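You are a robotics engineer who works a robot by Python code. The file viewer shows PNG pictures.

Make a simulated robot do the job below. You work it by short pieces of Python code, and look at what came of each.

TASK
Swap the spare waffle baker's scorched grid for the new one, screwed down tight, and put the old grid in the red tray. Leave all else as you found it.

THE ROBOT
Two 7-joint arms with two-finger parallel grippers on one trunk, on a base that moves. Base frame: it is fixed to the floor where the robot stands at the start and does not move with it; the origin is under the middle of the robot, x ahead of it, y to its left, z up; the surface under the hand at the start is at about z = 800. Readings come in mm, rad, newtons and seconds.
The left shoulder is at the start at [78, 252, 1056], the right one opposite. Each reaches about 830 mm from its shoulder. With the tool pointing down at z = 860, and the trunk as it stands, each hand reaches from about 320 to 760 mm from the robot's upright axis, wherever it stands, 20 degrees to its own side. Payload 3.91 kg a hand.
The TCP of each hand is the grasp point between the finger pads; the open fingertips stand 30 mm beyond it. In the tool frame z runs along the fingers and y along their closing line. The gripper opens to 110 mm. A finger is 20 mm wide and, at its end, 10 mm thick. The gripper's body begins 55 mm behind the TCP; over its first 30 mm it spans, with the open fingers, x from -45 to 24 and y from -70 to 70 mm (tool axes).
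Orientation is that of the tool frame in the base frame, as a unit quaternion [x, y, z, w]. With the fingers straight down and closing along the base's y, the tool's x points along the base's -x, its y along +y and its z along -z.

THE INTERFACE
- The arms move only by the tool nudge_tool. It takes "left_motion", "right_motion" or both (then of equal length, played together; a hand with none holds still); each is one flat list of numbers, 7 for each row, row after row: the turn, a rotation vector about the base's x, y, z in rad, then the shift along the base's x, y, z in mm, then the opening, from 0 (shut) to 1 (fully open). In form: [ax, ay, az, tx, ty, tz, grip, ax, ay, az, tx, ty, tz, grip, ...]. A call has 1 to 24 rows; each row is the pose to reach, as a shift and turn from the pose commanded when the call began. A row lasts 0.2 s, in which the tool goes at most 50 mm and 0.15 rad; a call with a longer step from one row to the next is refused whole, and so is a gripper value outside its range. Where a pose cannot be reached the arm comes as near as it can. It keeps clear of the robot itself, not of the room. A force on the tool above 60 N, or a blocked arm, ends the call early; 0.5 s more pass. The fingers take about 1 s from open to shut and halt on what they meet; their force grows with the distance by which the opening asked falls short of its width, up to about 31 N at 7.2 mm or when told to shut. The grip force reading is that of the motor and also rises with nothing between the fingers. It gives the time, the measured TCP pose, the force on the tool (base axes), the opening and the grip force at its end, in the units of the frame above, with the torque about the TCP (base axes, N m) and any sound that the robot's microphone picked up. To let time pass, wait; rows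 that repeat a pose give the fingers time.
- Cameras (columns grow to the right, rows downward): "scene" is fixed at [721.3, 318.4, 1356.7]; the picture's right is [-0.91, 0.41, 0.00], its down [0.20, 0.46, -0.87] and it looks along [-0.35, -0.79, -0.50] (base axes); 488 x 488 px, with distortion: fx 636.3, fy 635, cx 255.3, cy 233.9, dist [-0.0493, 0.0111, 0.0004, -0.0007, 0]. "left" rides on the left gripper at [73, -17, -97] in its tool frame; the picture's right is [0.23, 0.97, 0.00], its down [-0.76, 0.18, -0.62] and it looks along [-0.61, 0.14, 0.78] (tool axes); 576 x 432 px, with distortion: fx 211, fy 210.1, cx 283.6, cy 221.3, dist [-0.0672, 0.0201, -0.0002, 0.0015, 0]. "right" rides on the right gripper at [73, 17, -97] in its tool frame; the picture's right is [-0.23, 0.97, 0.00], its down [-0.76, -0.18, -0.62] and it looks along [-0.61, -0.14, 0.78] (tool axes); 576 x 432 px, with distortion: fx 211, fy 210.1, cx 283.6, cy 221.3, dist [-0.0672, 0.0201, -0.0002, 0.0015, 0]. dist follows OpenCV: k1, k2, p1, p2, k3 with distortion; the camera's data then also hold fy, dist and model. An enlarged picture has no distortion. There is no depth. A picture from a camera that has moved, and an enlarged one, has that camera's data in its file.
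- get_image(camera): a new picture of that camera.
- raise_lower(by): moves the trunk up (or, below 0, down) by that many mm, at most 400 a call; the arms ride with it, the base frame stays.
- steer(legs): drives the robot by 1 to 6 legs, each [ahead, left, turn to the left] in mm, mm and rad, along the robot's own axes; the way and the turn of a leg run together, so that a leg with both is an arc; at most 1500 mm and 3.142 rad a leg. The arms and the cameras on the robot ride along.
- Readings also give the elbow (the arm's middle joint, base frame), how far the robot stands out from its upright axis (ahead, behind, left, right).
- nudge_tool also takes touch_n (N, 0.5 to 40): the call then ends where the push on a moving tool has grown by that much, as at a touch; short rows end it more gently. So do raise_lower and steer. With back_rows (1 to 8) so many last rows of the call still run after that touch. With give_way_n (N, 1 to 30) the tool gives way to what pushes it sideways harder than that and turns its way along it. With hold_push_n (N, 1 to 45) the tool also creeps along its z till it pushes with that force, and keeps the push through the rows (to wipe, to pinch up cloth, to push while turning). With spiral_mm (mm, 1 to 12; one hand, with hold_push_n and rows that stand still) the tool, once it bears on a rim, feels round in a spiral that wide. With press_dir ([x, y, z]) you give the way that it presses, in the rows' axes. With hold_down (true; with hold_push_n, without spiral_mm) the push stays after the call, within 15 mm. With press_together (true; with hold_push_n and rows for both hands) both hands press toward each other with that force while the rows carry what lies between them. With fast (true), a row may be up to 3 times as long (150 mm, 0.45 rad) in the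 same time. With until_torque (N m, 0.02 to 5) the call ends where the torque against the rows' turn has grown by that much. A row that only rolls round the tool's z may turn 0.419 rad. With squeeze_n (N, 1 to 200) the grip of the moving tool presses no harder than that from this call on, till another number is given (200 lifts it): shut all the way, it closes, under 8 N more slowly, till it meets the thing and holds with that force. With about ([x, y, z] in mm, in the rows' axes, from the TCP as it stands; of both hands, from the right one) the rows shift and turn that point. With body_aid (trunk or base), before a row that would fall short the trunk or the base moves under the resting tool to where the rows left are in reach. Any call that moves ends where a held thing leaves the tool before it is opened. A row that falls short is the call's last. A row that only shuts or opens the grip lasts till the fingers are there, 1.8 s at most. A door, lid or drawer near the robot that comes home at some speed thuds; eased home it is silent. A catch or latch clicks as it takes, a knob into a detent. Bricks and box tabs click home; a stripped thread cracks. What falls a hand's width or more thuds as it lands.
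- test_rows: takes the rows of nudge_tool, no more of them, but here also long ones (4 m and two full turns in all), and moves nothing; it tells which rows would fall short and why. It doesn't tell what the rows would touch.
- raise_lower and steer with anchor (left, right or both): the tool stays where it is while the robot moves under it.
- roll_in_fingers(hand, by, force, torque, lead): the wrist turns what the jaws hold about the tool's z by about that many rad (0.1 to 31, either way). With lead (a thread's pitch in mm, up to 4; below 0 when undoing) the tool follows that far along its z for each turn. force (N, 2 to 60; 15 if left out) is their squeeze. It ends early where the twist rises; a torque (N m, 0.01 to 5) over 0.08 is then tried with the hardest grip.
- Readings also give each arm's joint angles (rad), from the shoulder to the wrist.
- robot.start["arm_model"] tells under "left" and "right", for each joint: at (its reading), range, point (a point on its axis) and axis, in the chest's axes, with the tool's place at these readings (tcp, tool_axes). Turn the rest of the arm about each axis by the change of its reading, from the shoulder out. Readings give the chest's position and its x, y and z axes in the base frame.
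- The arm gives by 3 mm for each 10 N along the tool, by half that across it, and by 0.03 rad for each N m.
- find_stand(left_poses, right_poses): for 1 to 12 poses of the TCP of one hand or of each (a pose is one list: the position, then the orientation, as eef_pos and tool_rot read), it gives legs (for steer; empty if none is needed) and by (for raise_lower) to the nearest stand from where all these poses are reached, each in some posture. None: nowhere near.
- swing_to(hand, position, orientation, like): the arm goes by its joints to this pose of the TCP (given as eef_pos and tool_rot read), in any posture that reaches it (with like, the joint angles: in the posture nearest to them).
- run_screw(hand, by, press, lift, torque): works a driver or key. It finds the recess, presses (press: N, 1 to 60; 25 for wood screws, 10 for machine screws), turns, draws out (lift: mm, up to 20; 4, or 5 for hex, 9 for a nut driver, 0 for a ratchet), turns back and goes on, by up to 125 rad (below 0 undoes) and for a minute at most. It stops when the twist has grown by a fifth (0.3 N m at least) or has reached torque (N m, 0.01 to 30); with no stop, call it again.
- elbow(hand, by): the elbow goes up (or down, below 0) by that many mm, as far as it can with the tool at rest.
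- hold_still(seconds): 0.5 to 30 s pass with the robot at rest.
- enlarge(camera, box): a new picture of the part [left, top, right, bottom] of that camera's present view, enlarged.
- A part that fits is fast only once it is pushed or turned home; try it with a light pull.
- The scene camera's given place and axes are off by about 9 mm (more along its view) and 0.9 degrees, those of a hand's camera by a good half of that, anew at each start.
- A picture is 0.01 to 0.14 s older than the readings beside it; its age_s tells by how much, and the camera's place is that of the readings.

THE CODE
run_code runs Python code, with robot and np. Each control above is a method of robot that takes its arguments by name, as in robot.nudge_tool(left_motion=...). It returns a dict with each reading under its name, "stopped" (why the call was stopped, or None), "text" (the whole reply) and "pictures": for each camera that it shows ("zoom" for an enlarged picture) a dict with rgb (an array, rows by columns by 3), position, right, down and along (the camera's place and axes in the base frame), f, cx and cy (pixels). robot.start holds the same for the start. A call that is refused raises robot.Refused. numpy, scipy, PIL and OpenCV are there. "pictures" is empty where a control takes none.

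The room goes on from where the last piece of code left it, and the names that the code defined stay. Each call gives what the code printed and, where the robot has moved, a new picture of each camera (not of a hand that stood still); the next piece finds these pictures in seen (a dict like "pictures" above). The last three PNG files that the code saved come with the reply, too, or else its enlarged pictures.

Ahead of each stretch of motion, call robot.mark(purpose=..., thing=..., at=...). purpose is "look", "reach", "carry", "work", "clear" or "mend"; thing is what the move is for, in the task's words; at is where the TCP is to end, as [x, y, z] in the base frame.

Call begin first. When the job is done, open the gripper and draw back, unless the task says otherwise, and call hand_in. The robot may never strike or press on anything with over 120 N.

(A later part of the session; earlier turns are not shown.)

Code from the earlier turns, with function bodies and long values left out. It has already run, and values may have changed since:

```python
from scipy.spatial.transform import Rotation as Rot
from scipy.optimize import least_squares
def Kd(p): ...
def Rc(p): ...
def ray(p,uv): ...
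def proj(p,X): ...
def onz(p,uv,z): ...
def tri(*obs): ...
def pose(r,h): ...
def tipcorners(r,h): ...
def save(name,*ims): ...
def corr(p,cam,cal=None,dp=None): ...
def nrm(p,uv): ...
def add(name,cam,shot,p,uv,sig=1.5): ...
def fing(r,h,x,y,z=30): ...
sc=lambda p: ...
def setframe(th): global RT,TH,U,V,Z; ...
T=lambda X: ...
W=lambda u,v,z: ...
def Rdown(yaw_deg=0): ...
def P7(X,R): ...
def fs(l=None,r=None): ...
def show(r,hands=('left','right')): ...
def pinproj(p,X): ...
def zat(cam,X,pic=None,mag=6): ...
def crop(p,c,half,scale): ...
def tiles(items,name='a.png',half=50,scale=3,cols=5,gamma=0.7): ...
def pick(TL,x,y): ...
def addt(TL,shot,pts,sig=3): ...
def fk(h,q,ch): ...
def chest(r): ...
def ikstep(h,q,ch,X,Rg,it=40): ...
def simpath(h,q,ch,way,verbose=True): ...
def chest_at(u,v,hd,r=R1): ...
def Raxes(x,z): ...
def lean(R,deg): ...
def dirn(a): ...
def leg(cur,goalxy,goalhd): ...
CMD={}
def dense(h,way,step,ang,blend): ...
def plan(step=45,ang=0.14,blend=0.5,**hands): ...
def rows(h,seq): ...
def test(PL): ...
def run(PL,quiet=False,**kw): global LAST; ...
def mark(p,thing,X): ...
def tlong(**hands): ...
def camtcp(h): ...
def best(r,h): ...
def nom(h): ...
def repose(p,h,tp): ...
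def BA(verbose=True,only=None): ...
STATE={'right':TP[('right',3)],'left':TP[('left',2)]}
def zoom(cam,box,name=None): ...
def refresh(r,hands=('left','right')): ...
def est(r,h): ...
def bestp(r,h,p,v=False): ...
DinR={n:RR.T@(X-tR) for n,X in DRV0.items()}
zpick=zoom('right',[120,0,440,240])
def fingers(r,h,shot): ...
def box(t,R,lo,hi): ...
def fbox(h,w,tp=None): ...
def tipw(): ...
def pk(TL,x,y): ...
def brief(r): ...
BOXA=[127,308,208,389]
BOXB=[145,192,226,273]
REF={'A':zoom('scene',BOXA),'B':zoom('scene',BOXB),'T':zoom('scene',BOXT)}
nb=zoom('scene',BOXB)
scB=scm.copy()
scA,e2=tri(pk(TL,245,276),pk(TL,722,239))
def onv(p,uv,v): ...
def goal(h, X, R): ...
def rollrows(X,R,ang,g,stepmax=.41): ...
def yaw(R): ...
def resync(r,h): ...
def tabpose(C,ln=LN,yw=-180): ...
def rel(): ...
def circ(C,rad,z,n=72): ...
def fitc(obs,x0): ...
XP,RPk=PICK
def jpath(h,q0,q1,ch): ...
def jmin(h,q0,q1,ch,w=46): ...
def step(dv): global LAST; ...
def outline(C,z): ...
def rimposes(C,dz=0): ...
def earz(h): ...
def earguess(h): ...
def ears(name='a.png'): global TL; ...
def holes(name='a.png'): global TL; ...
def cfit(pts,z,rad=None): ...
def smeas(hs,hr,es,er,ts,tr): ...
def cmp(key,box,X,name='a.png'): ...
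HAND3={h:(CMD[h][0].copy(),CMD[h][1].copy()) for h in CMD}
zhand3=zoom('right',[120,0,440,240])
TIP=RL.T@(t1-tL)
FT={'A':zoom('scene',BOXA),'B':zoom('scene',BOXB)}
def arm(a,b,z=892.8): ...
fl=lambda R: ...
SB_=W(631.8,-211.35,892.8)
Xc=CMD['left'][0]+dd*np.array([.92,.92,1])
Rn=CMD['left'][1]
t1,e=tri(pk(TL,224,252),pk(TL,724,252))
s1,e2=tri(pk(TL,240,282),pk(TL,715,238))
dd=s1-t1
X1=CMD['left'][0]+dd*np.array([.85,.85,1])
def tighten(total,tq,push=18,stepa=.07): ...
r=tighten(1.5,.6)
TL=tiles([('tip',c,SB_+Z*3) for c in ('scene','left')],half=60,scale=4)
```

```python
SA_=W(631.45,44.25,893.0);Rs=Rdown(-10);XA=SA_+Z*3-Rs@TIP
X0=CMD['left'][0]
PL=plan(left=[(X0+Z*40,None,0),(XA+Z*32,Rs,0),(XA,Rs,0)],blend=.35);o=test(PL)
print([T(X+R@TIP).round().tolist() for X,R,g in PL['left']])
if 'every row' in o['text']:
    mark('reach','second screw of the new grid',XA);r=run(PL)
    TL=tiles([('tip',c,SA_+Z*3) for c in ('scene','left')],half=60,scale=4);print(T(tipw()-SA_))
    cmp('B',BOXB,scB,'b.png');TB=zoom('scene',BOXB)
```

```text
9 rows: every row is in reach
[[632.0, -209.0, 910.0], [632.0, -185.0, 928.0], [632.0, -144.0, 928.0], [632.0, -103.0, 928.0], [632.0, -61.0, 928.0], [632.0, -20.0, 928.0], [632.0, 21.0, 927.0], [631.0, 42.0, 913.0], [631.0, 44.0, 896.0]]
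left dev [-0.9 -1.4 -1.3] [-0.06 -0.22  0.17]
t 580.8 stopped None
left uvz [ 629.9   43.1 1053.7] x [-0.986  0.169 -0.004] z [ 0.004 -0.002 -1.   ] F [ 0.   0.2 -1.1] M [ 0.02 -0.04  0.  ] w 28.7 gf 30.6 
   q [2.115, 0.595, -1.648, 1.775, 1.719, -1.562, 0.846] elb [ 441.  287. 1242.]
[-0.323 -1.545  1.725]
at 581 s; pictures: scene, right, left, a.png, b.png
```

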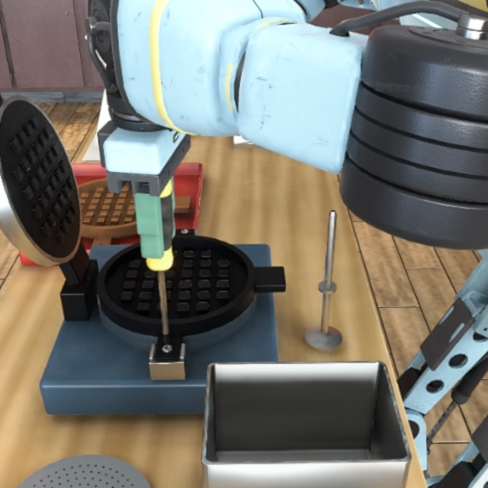

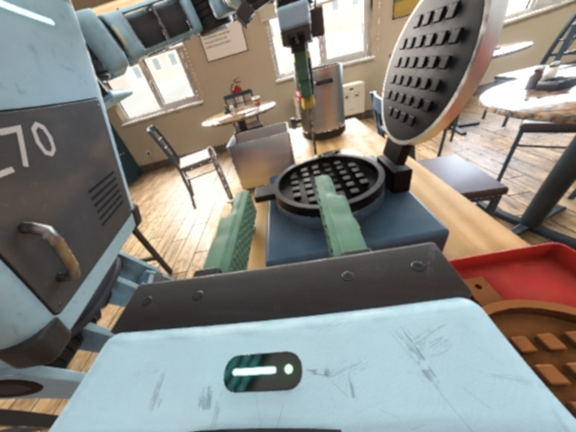

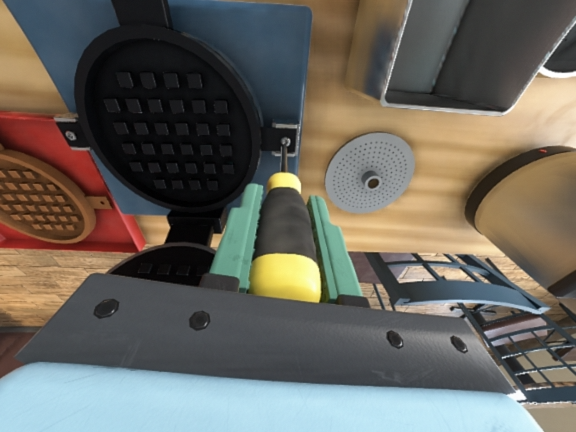

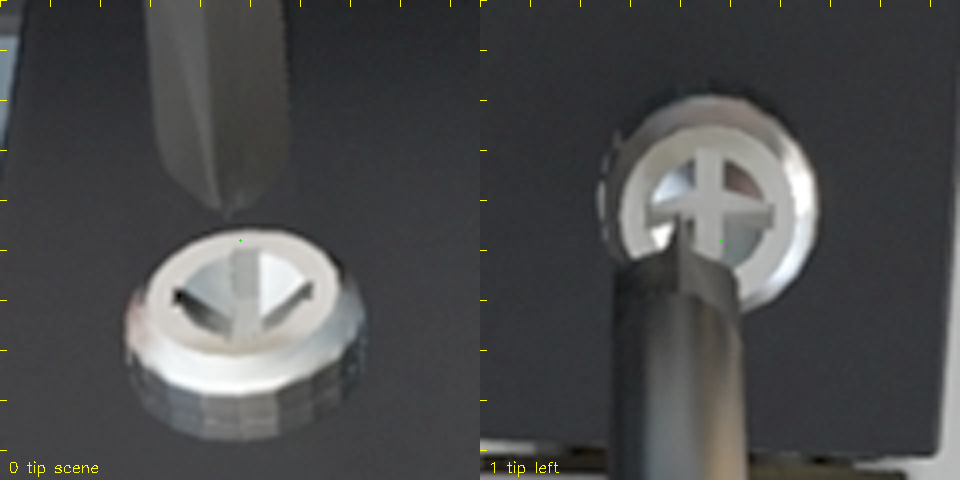

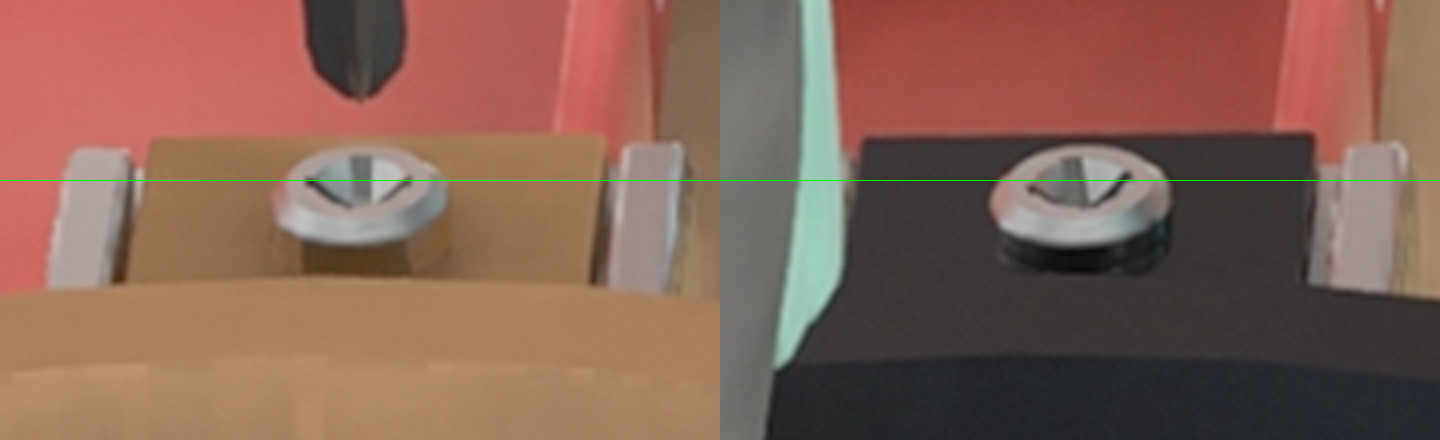

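```python
t1,e=tri(pk(TL,226,214),pk(TL,680,216));s1,e2=tri(pk(TL,243,292),pk(TL,709,213));print(T(t1-s1),e,e2)
dd=s1-t1;X1=CMD['left'][0]+dd*np.array([.9,.9,1]);Rn=CMD['left'][1]
mark('work','second screw of the new grid',X1-Z*3)
r=run({'left':[(X1+Z*1.5,Rn,0),(X1-Z*.5,Rn,0),(X1-Z*2.5,Rn,0),(X1-Z*4.3,Rn,0),(X1-Z*5.5,Rn,0)]});brief(r)
TL=tiles([('tip',c,SA_+Z*3) for c in ('scene','left')],half=60,scale=4);print(T(tipw()-SA_))
```

```text
[ 0.021 -1.541  3.081] [1.0, 1.0] [0.2, 0.2]
left dev [-0.5 -0.9  0.7] [ 0.05 -0.03  0.26]
t 582.1 stopped None
left uvz [ 630.5   43.1 1046.8] x [-0.986  0.169  0.   ] z [ 0.  0. -1.] F [-1.5  0.8  3. ] M [0.09 0.17 0.01] w 28.7 gf 31.2 
   q [2.101, 0.597, -1.653, 1.772, 1.709, -1.557, 0.841] elb [ 441.  289. 1239.]
['t: 582.1', "left joints allow a turn about the tool's z of: [3.84, -2.094]"]
[-0.446  0.619 -4.868]
at 582 s; pictures: scene, left, a.png
```

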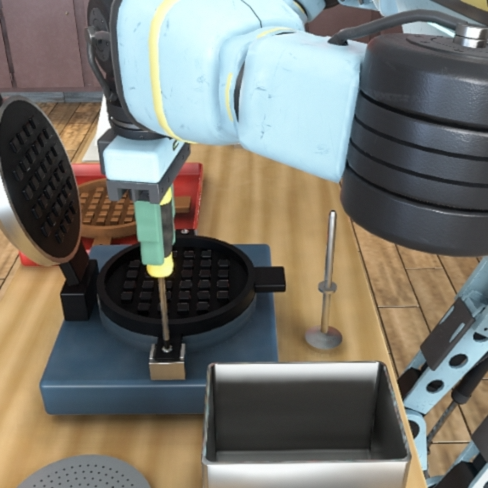

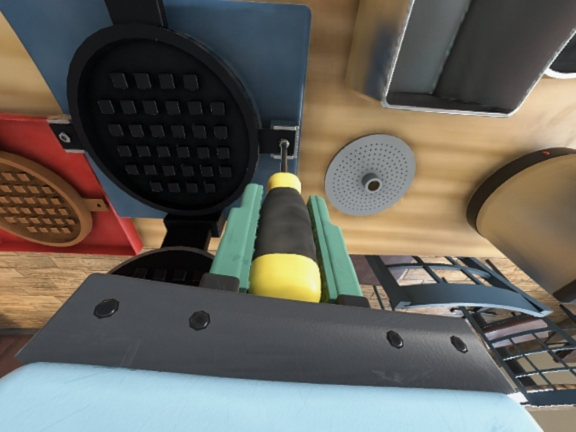

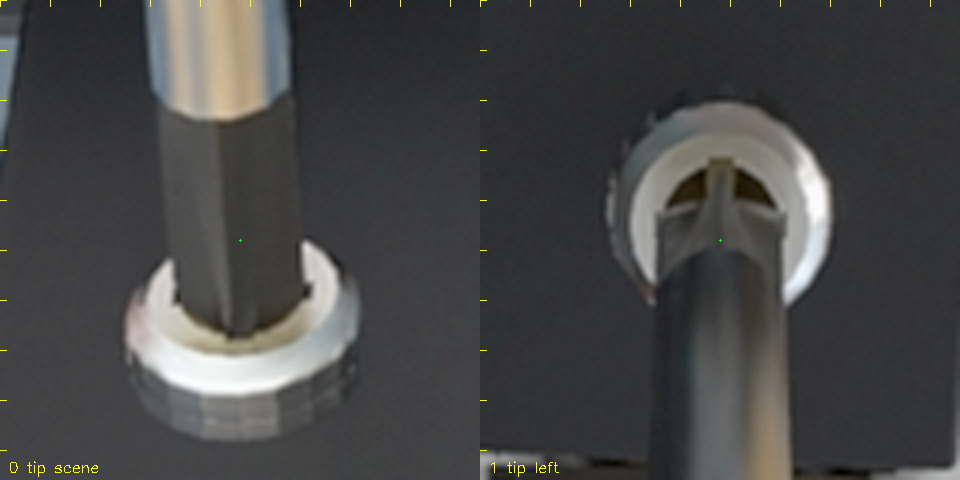

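```python
r=tighten(1.5,.6)
TL=tiles([('tip',c,SA_+Z*3) for c in ('scene','left')],half=60,scale=4);print(T(tipw()-SA_))
TA=zoom('scene',BOXA)
# head height of the right screw: first state, finger-tight, tightened
def prof(p,X,half=22,wd=2):
    c=proj(sc(p),X)[0];x,y=int(round(c[0])),int(round(c[1]));im=(p['rgb']/255.)**2.2
    return im[y-half:y+half,x-wd:x+wd+1].mean(1)
import matplotlib
```

```text
left dev [ 0.8 -2.9  0.8] [-0.01  0.05 39.42]
!! ['t: 588.2', "left joints allow a turn about the tool's z of: [2.967, -2.967]", 'stopped in row 14 (left hand): the torque grew by the amount asked; the commanded pose is now the measured one']
t 588.2 stopped stopped in row 14 (left hand): the torque grew by the amount asked; the commanded pose is now the measured one
left uvz [ 631.3   44.1 1047.1] x [-0.585  0.811 -0.001] z [-0.001 -0.002 -1.   ] F [-0.2 -0.3 -1.4] M [0.01 0.09 0.03] w 28.7 gf 31.4 
   q [2.056, 0.599, -1.59, 1.77, 1.679, -1.599, 0.07] elb [ 446.  290. 1224.]
turned deg 44.484712193420044
[ 0.646 -0.722 -4.818]
Traceback (most recent call last):
  File "code111", line 9, in <module>
    import matplotlib
ModuleNotFoundError: No module named 'matplotlib'
at 588 s; pictures: scene, left, a.png
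```

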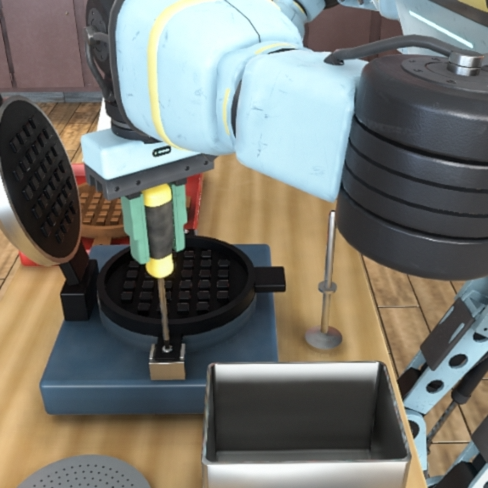

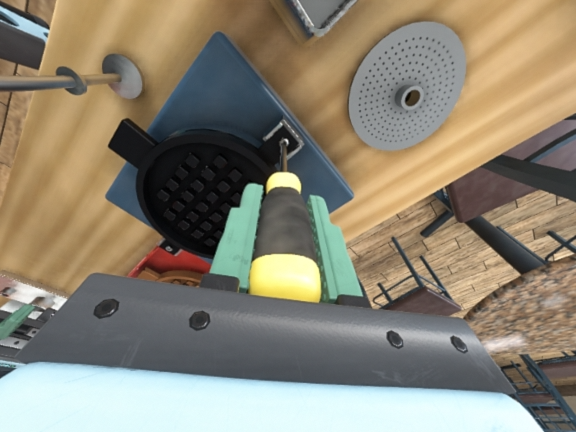

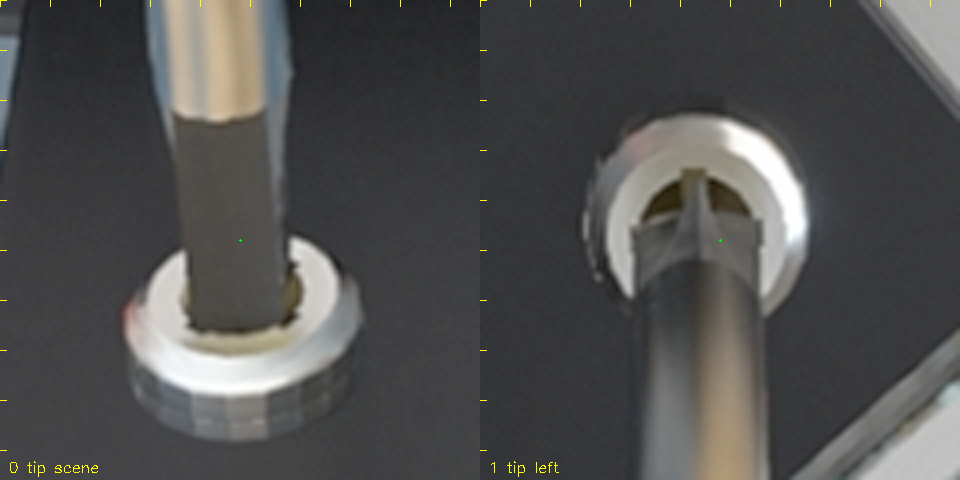

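```python
from scipy.ndimage import map_coordinates,gaussian_filter
def shift(pa,pb,X,rad,wy,init=0):
    c=proj(sc(pa),X)[0];f=lambda p:gaussian_filter(p['rgb'][:,:,2].astype(float),.7)
    A,B=f(pa),f(pb);yy,xx=np.mgrid[-20:20:.5,-30:30:.5]
    rr=np.hypot(xx/rad,yy/(rad*wy));m=(rr>.72)&(rr<1.25)&(np.abs(xx)<rad*.75)
    a=map_coordinates(A,[yy[m]+c[1],xx[m]+c[0]],order=3)
    def res(x): return x[2]*map_coordinates(B,[yy[m]+c[1]+x[1],xx[m]+c[0]+x[0]],order=3)+x[3]-a
    s=least_squares(res,[0,init,1,0],loss='soft_l1',f_scale=8)
    d_=X-sc(pa)['position'];k=pa['f']/np.linalg.norm(d_)*np.hypot(*d_[:2])/np.linalg.norm(d_)
    return s.x[:2].round(2),'rise mm',round(-s.x[1]/k,3)
XB_=scB-Z*.6
print('first->undone',shift(REF['B'],nb,XB_,20,.56,-3.7))
print('first->finger',shift(REF['B'],FT['B'],XB_,20,.56))
print('first->tight',shift(REF['B'],TB,XB_,20,.56))
print('finger->tight',shift(FT['B'],TB,XB_,20,.56))
print('A first->finger',shift(REF['A'],FT['A'],scA-Z*.7,27,.68))
c=proj(sc(nb),scB)[0];save('a.png',*[crop(p,c,30,6)['rgb'] for p in (REF['B'],nb,FT['B'],TB)])
```

```text
first->undone (array([-0.07, -4.37]), 'rise mm', np.float64(1.225))
first->finger (array([1.12, 0.2 ]), 'rise mm', np.float64(-0.055))
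first->tight (array([1.16, 0.35]), 'rise mm', np.float64(-0.098))
finger->tight (array([0.23, 0.08]), 'rise mm', np.float64(-0.023))
A first->finger (array([ 0.48, -0.34]), 'rise mm', np.float64(0.084))
at 588 s; pictures: a.png
```

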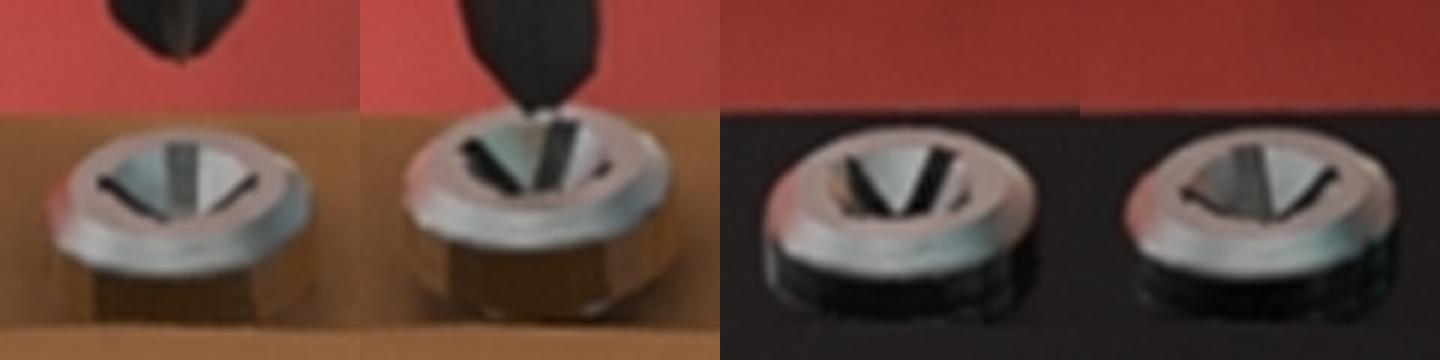

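```python
def tighten(total,tq,push=24,stepa=.05):
    X,R=CMD['left'];tp=X+R@TIP;y0=yaw(STATE['left'][1]);seq=[]
    for a_ in np.concatenate([[0.005,.02],np.linspace(.06,total,int(np.ceil((total-.06)/stepa))+1)])[:24]:
        R2_=Rot.from_rotvec(-Z*a_).as_matrix()@R;seq.append((tp-R2_@TIP,R2_,0))
    r=run({'left':seq},hold_push_n=push,until_torque=tq,hold_down=True);print('turned deg',y0-yaw(STATE['left'][1]),'yaw',yaw(STATE['left'][1]));return r
r=tighten(.36,.9)
TL=tiles([('tip',c,SA_+Z*3) for c in ('scene','left')],half=60,scale=4);print(T(tipw()-SA_))
```

```text
left dev [ 0.4 -0.1 -0.6] [-0.65 -0.38  1.84]
!! ['t: 591.1', "left joints allow a turn about the tool's z of: [2.618, -3.316]"]
t 591.1 stopped None
left uvz [ 631.8   44.3 1046.9] x [-0.292  0.956 -0.014] z [ 0.007 -0.012 -1.   ] F [-1.8 -0.1 24.4] M [-0.1   0.19  0.82] w 29.1 gf 30.6 
   q [2.032, 0.604, -1.564, 1.766, 1.665, -1.604, -0.265] elb [ 444.  290. 1219.]
turned deg 18.786314886515683 yaw -73.01552484163922
[ 2.129 -2.623 -5.425]
at 591 s; pictures: scene, left, a.png
```

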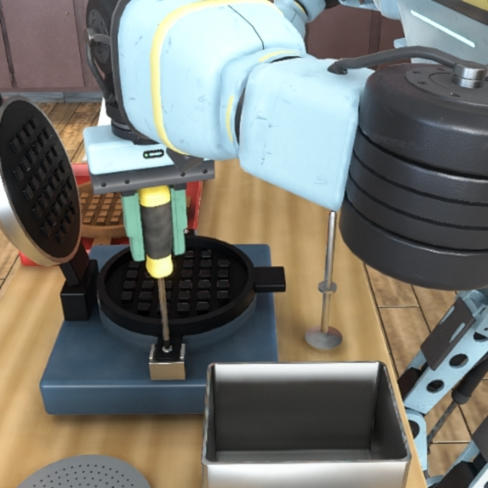

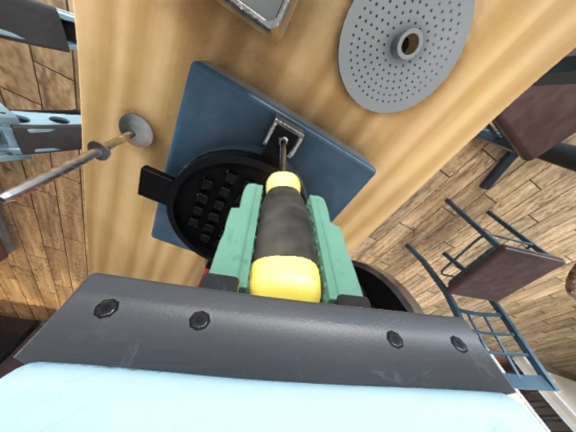

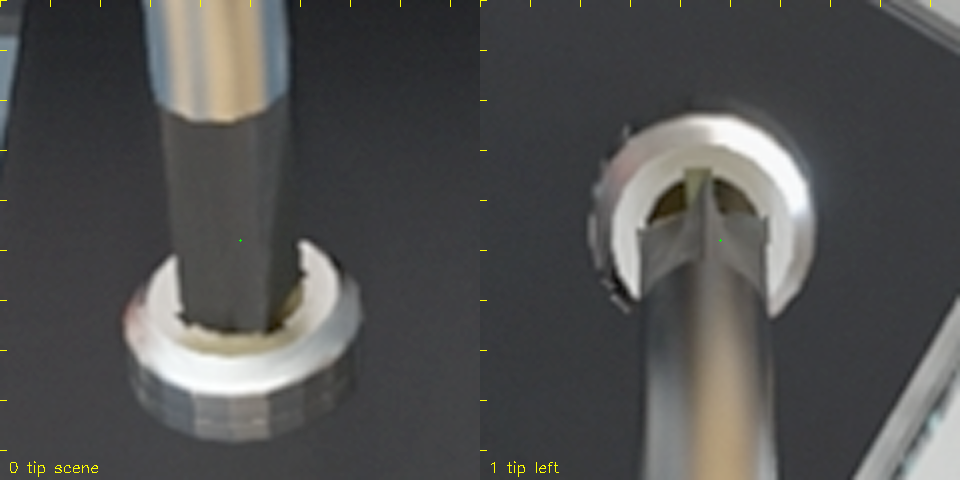

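```python
t1,e=tri(pk(TL,243,292),pk(TL,703,232));tL,RL=STATE['left'];tt=RL.T@(t1-tL);print(tt)
TIP=np.array([(tt[0]+TIP[0])/2,(tt[1]+TIP[1])/2,159.0])
X0=STATE['left'][0].copy()
mark('clear','second screw of the new grid',X0+Z*36)
r=robot.nudge_tool(left_motion=[0,0,.04,0,0,6,0, 0,0,.045,0,0,18,0, 0,0,.12,0,0,42,0]);LAST=r;brief(r);resync(r,'left');show(r,('left',))
TL=tiles([('tip',c,tipw()) for c in ('scene','left')],half=60,scale=4,gamma=.5);cmp('A',BOXA,scA,'b.png')
```

```text
[  1.598  -0.419 154.64 ]
['t: 592.8', "left joints allow a turn about the tool's z of: [2.793, -3.142]"]
t 592.8 stopped None
left uvz [ 631.2   44.6 1075.2] x [-0.376  0.927 -0.003] z [ 0.009  0.001 -1.   ] F [-0.8  0.  -0.3] M [ 0.   -0.01  0.01] w 29.1 gf 30.9 
   q [2.075, 0.599, -1.534, 1.763, 1.702, -1.658, -0.169] elb [ 441.  287. 1233.]
at 593 s; pictures: scene, left, a.png, b.png
```

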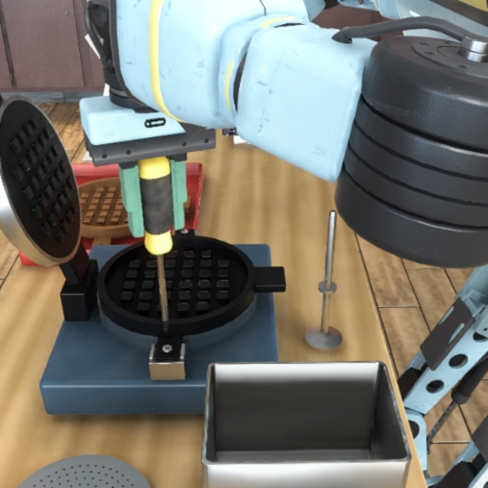

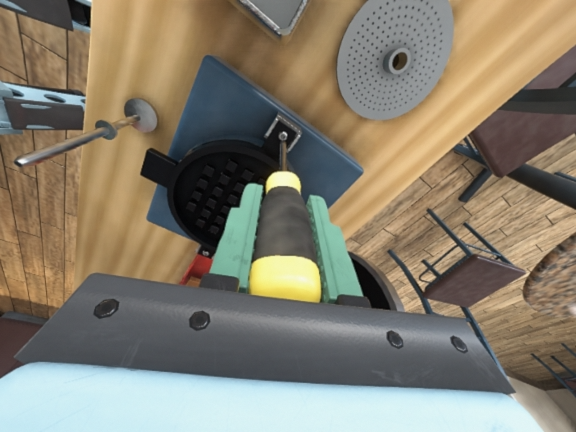

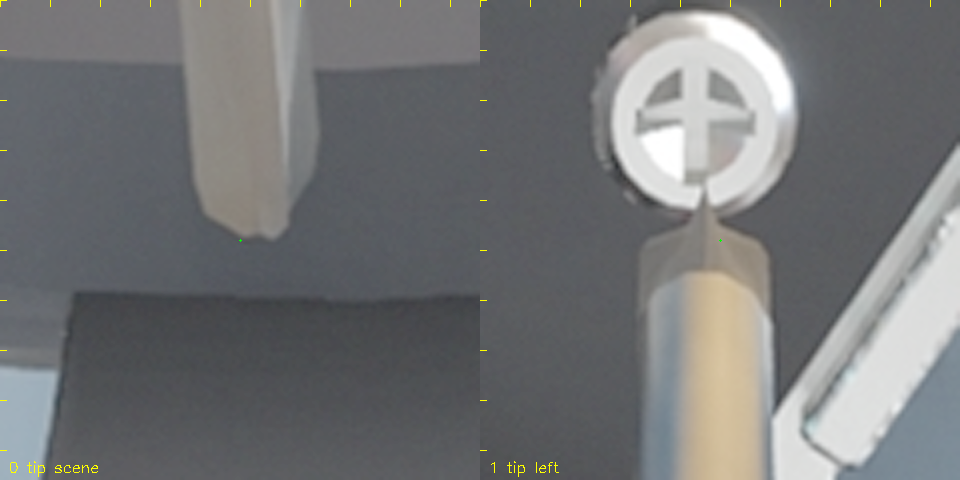

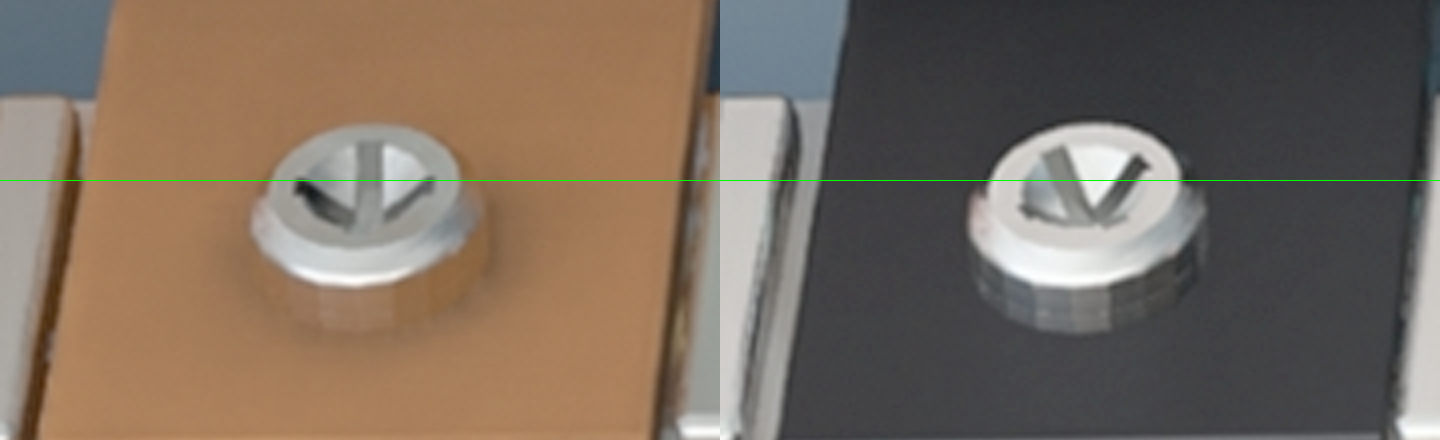

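```python
t1,e=tri(pk(TL,261,234),pk(TL,704,192));tL,RL=STATE['left'];TIP=RL.T@(t1-tL);print(TIP,e)
Rs=Rdown(2);XB=SB_+Z*3.5-Rs@TIP
PL=plan(left=[(XB+Z*26,Rs,0),(XB,Rs,0)],blend=.35);o=test(PL)
print([T(X+R@TIP).round().tolist() for X,R,g in PL['left']])
if 'every row' in o['text']:
    mark('reach','screw of the new grid',XB);r=run(PL)
    TL=tiles([('tip',c,SB_+Z*3) for c in ('scene','left')],half=60,scale=4);print(T(tipw()-SB_))
```

```text
[  3.18   -0.473 156.897] [0.6, 0.6]
11 rows: every row is in reach
[[630.0, 32.0, 918.0], [630.0, 4.0, 919.0], [630.0, -24.0, 919.0], [630.0, -52.0, 920.0], [630.0, -80.0, 920.0], [630.0, -108.0, 921.0], [631.0, -136.0, 921.0], [631.0, -164.0, 922.0], [631.0, -192.0, 922.0], [632.0, -209.0, 912.0], [632.0, -211.0, 896.0]]
left dev [1.1 1.1 0.6] [-0.38 -0.04  0.12]
t 595.5 stopped None
left uvz [ 635.4 -209.6 1053.5] x [-0.999 -0.037  0.001] z [-0.001 -0.006 -1.   ] F [ 0.6 -0.2 -1. ] M [-0.01 -0.03  0.02] w 29.1 gf 31.5 
   q [2.098, -0.089, -1.609, 1.328, 1.742, -1.552, 1.295] elb [ 511.   75. 1240.]
[1.227 0.071 4.077]
at 595 s; pictures: scene, left, a.png
```

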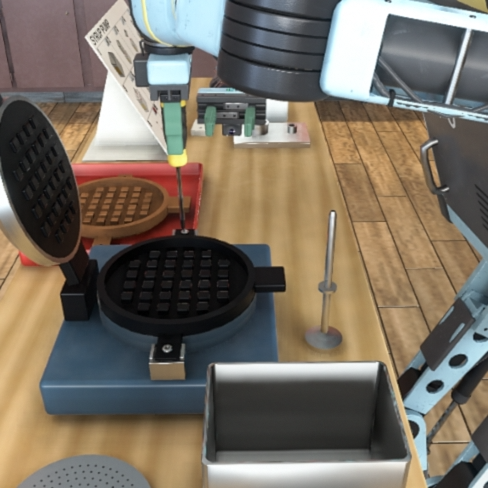

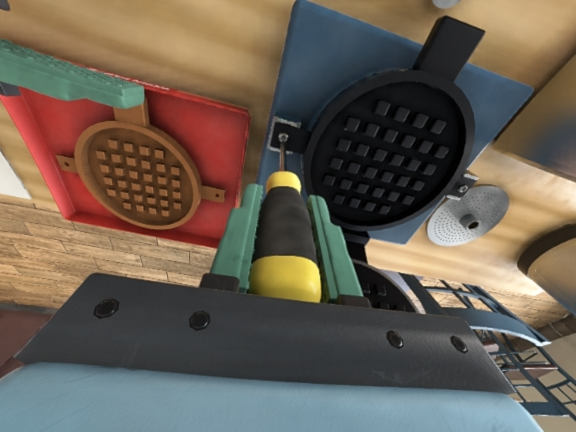

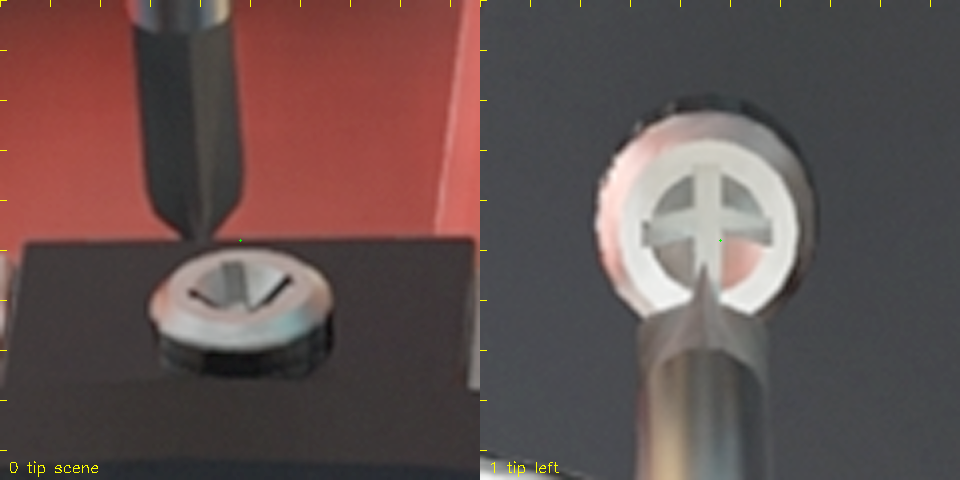

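```python
t1,e=tri(pk(TL,199,243),pk(TL,703,264));s1,e2=tri(pk(TL,240,283),pk(TL,708,232));print(T(t1-s1),e,e2)
dd=s1-t1;X1=CMD['left'][0]+dd*np.array([.95,.95,1]);Rn=CMD['left'][1]
mark('work','screw of the new grid',X1-Z*3)
r=run({'left':[(X1+Z*1.5,Rn,0),(X1-Z*.5,Rn,0),(X1-Z*2.5,Rn,0),(X1-Z*4.3,Rn,0),(X1-Z*5.5,Rn,0)]});brief(r)
TL=tiles([('tip',c,SB_+Z*3) for c in ('scene','left')],half=60,scale=4);print(T(tipw()-SB_))
```

```text
[ 1.588 -0.049  2.559] [0.6, 0.6] [0.2, 0.2]
left dev [0.6 0.6 1.4] [-0.41  0.01  0.03]
t 596.7 stopped None
left uvz [ 634.  -210.7 1046.3] x [-0.999 -0.035  0.001] z [-0.001 -0.006 -1.   ] F [ 0.6 -0.5  1.7] M [-0.02  0.09  0.01] w 29.1 gf 31.7 
   q [2.086, -0.087, -1.614, 1.337, 1.733, -1.545, 1.3] elb [ 514.   76. 1236.]
['t: 596.7', "left joints allow a turn about the tool's z of: [4.189, -1.745]"]
[-0.967 -0.479 -3.132]
at 597 s; pictures: scene, left, a.png
```

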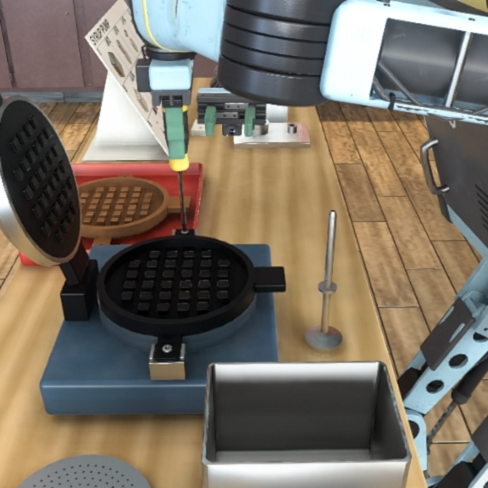

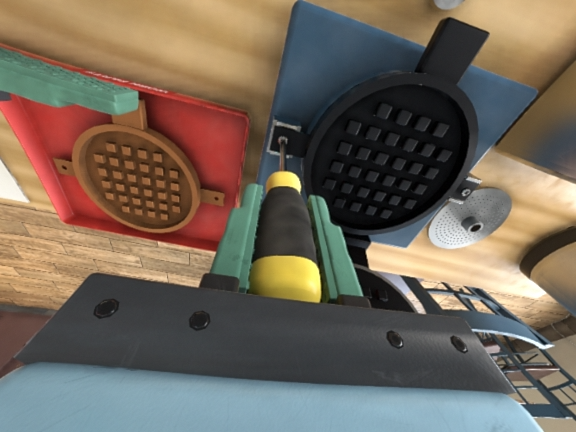

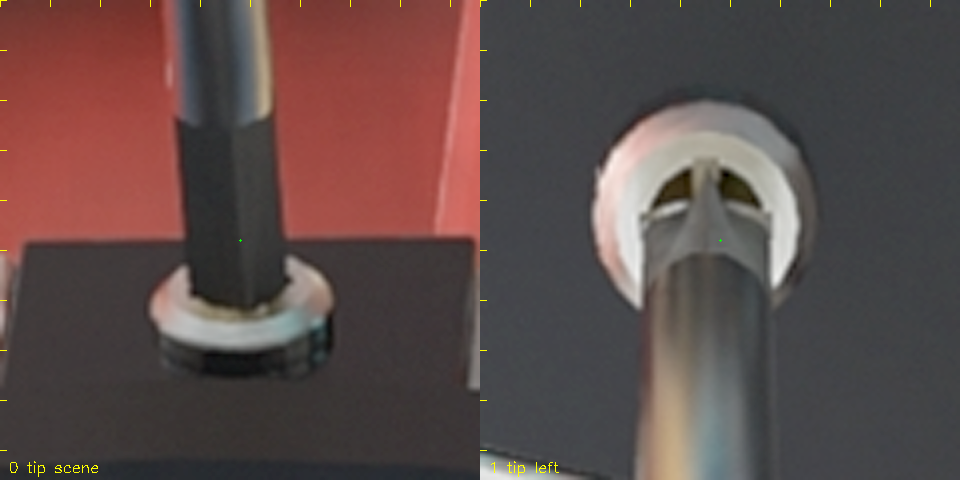

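```python
r=tighten(.39,.9,push=22)
TL=tiles([('tip',c,SB_+Z*3) for c in ('scene','left')],half=60,scale=4);print(T(tipw()-SB_))
```

```text
left dev [1.2 0.2 1.4] [-0.6  -0.14  2.1 ]
!! ['t: 599.9', "left joints allow a turn about the tool's z of: [3.84, -2.094]"]
t 599.9 stopped None
left uvz [ 634.4 -211.7 1046.5] x [-0.949  0.314 -0.007] z [ 0.004 -0.01  -1.   ] F [-0.5  0.4 21.1] M [0.11 0.11 0.86] w 29.3 gf 30.9 
   q [2.063, -0.089, -1.588, 1.332, 1.703, -1.564, 0.946] elb [ 518.   76. 1232.]
turned deg 20.26719899445164 yaw -18.24179459462308
[ 0.084 -1.475 -3.187]
at 600 s; pictures: scene, right, left, a.png
```

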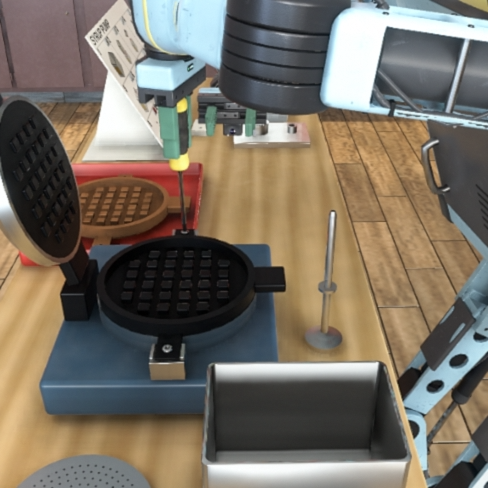

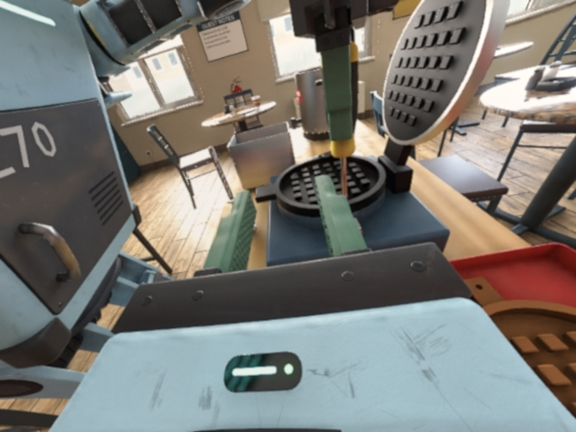

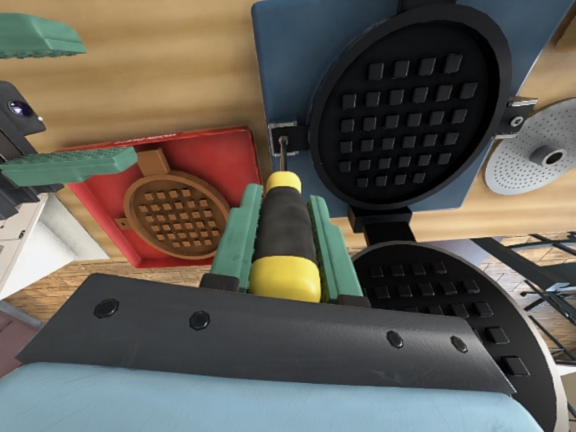

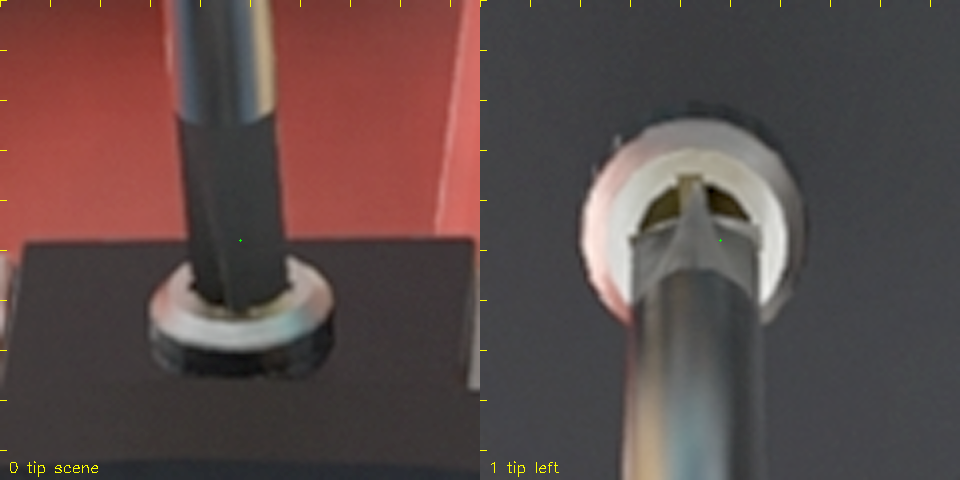

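```python
mark('clear','screw of the new grid',STATE['left'][0]+Z*16)
r=robot.nudge_tool(left_motion=[0,0,.04,0,0,6,0, 0,0,.045,0,0,18,0, 0,0,.07,0,0,30,0]);LAST=r;resync(r,'left');refresh(r);show(r,('left',))
assert tipw()[2]>897
TIP=np.array([2.7,0.,158.3]);NK=np.array([1.,0,57.6])
def rel():
    (tR,RR),(tL,RL)=STATE['right'],STATE['left'];return RR.T@(tL+RL@NK-tR),RR.T@(tL+RL@TIP-tR)
Xr_,Rr_=HAND3['right'];Xr_=Xr_+Z*6;tR=STATE['right'][0]+(Xr_-CMD['right'][0]);RR=STATE['right'][1]
dirv=(TIP-NK)/np.linalg.norm(TIP-NK);Rl=Rdown(-2);Rl=Rot.align_vectors([-RR[:,0]],[Rl@dirv])[0].as_matrix()@Rl
Xl=tR+RR@np.array([-12.3,0,21.8])-Rl@NK
PL=plan(step=30,left=[(Xl,Rl,0)]);n=len(PL['left'])
PL['right']=[(*CMD['right'],.42)]*(n-1)+[(Xr_-Rr_[:,2]*d_,Rr_,.42) for d_ in (42,18,0)];PL['left']+=[PL['left'][-1]]*2
o=test(PL)
if 'every row' in o['text']:
    mark('carry','screwdriver',Xl);r=run(PL);print(rel())
    zr=zoom('right',[120,0,440,240]);save('a.png',zhand3['rgb'],zr['rgb']);zoom('scene',[150,50,310,210],'b.png');cmp('B',BOXB,scB,'c.png')
```

```text
t 600.9 stopped None
left uvz [ 635.  -210.3 1067. ] x [-0.961  0.278 -0.003] z [ 0.    -0.008 -1.   ] F [-1.1  0.5 -0.7] M [-0.02  0.03  0.01] w 28.9 gf 30.8 
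   q [2.093, -0.091, -1.559, 1.326, 1.723, -1.599, 0.986] elb [ 514.   76. 1241.]
6 rows: every row is in reach
left dev [-0.6 -1.3  1.4] [ 0.12  0.41 -0.16]
right dev [-1.3  2.1  1.7] [ 0.18 -0.18  0.07]
t 602.4 stopped None
left uvz [ 569.3 -258.8 1065. ] x [-0.999  0.038 -0.013] z [ 0.013  0.004 -1.   ] F [-0.7  0.  -0.3] M [ 0.01 -0.02 -0.01] w 28.9 gf 30.7 
   q [2.121, -0.183, -1.567, 1.45, 1.744, -1.566, 1.44] elb [ 510.   45. 1252.]
right uvz [ 568.  -278.3 1017.4] x [-0.004 -0.004  1.   ] z [0.033 0.999 0.004] F [-1.   0.3  1.2] M [-0.02 -0.03 -0.01] w 46.2 gf 0.1 
   q [1.71, 1.293, -1.934, 2.173, 0.372, 0.581, -2.438] elb [ 423. -708. 1155.]
(array([-10.943,   0.662,  19.916]), array([-111.655,    0.065,   20.12 ]))
at 602 s; pictures: scene, right, left, a.png, b.png, c.png
```

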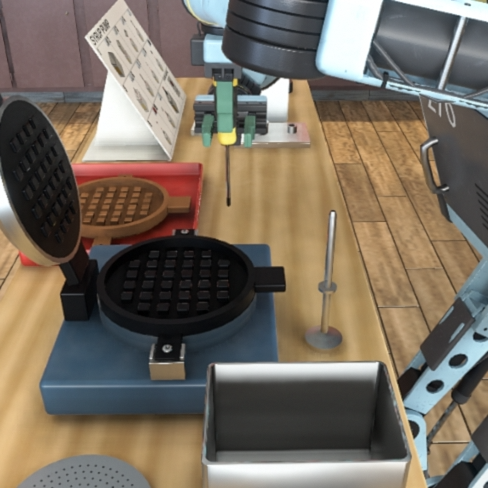

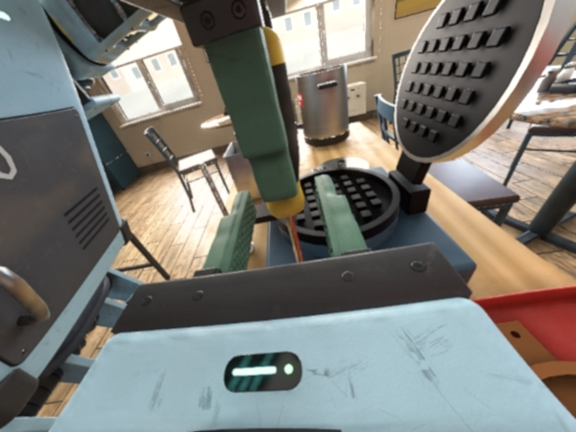

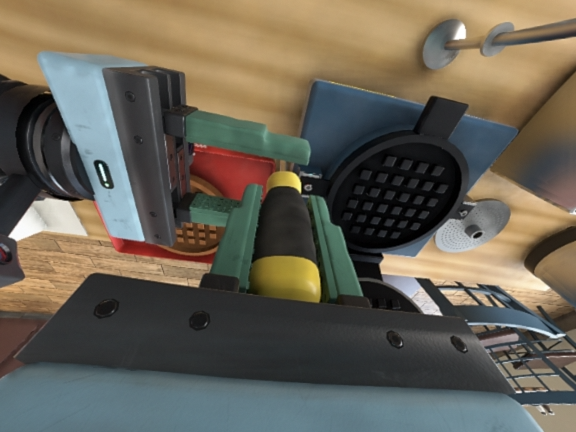

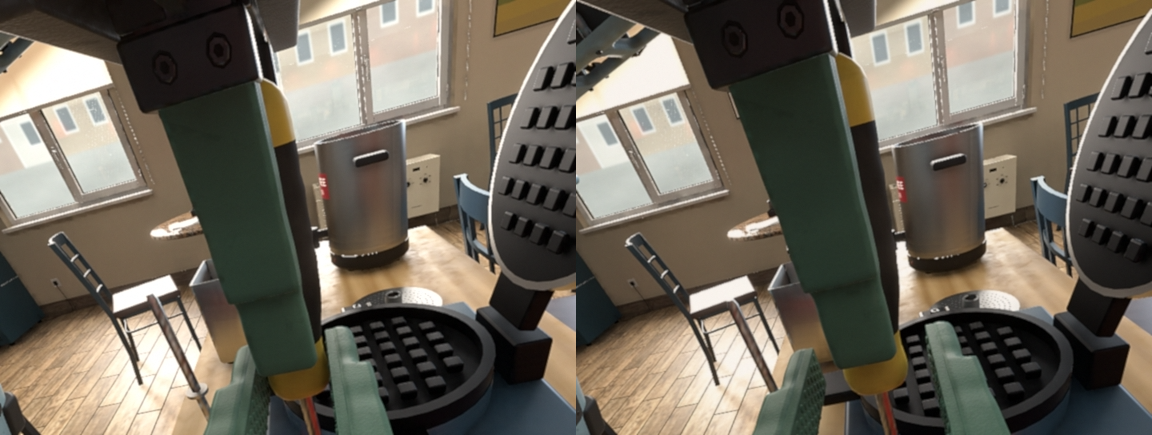

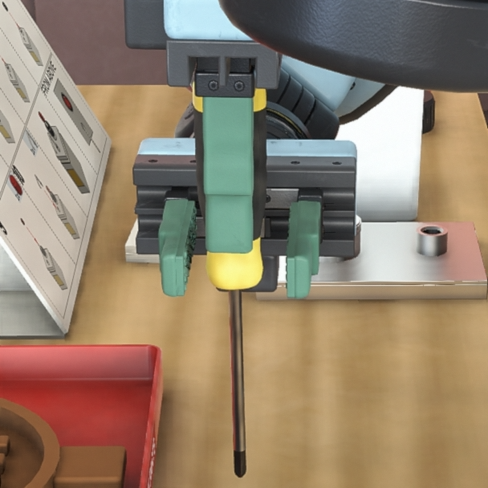

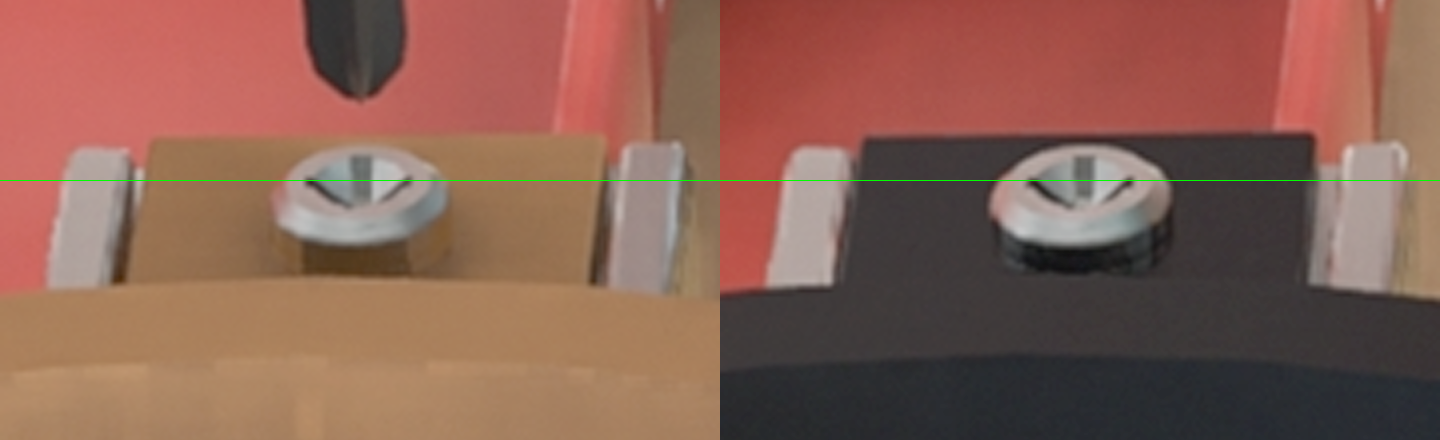

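```python
r=run({'right':[(Xr_,Rr_,0)]});assert 24<r['right_grip_width']<30
mark('clear','screwdriver',Xl+Z*75)
r=run({'left':[(Xl,Rl,.45)]},quiet=True)
XREST=W(470,150,1140)
PL1=plan(step=32,left=[(Xl+Z*80,Rl,.45)],right=[(Xr_-Z*10,Rr_,0)])
sv=dict(CMD);CMD['left']=PL1['left'][-1][:2];CMD['right']=PL1['right'][-1][:2]
PL2=plan(left=[(XREST,Rdown(-5),.8)],right=[(XP+Z*95,RPk,0),(XP+Z*7,RPk,0)])
CMD.update(sv);PL={h:PL1[h]+PL2[h] for h in PL1};o=test(PL)
for (X,R,g),(X2,R2_,g2) in list(zip(PL['left'],PL['right']))[1:7]: print(T(X+R[:,2]*30).round(),T(X2+R2_@DinR['butt']).round(),T(X2+R2_@DinR['tip']).round())
if 'every row' in o['text']:
    mark('carry','screwdriver',XP);r=run(PL)
    zr=zoom('right',[120,0,440,240]);save('a.png',zpick['rgb'],zr['rgb']);zoom('scene',[205,95,315,205],'b.png')
```

```text
right dev [-0.7  1.7  1.3] [ 0.13 -0.19 -0.08]
t 603.2 stopped None
right uvz [ 568.7 -278.3 1017.1] x [-0.004 -0.003  1.   ] z [0.036 0.999 0.003] F [ 1.4  0.3 -0.2] M [-0.05  0.03 -0.03] w 26.8 gf 31.0 
   q [1.709, 1.295, -1.932, 2.171, 0.372, 0.581, -2.44] elb [ 420. -706. 1158.]
left dev [ 0.2 -1.8  1.1] [ 0.11 -0.05 -0.29]
21 rows: every row is in reach
[ 571. -257. 1074.] [ 572. -258. 1102.] [ 573. -258.  898.]
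[ 571. -257. 1101.] [ 572. -258. 1099.] [ 573. -258.  894.]
[ 571. -257. 1113.] [ 572. -258. 1097.] [ 573. -258.  893.]
[ 567. -243. 1113.] [ 574. -268. 1093.] [ 567. -278.  889.]
[ 561. -217. 1113.] [ 579. -288. 1084.] [ 555. -315.  882.]
[ 554. -192. 1113.] [ 584. -308. 1073.] [ 542. -351.  878.]
left dev [-1.7 -0.8 -1.3] [0.38 0.07 0.12]
right dev [-1.8  0.6 -0.7] [ 0.12 -0.14  0.19]
t 608.7 stopped None
left uvz [ 468.8  149.8 1137.8] x [-0.996  0.085  0.001] z [-0.001  0.006 -1.   ] F [ 0.4 -0.   0.6] M [-0.01  0.01  0.01] w 87.9 gf 0.0 
   q [2.138, 1.112, -1.299, 2.276, 1.944, -1.855, 0.988] elb [ 306.  393. 1235.]
right uvz [ 511.6 -648.8  839.3] x [0.973 0.224 0.054] z [ 0.052  0.015 -0.999] F [-0.1 -0.1  0. ] M [ 0.04  0.01 -0.01] w 26.8 gf 31.0 
   q [1.203, 1.794, -1.524, 2.089, -1.813, 0.866, 0.314] elb [ 281. -748. 1222.]
at 609 s; pictures: scene, right, left, a.png, b.png
```

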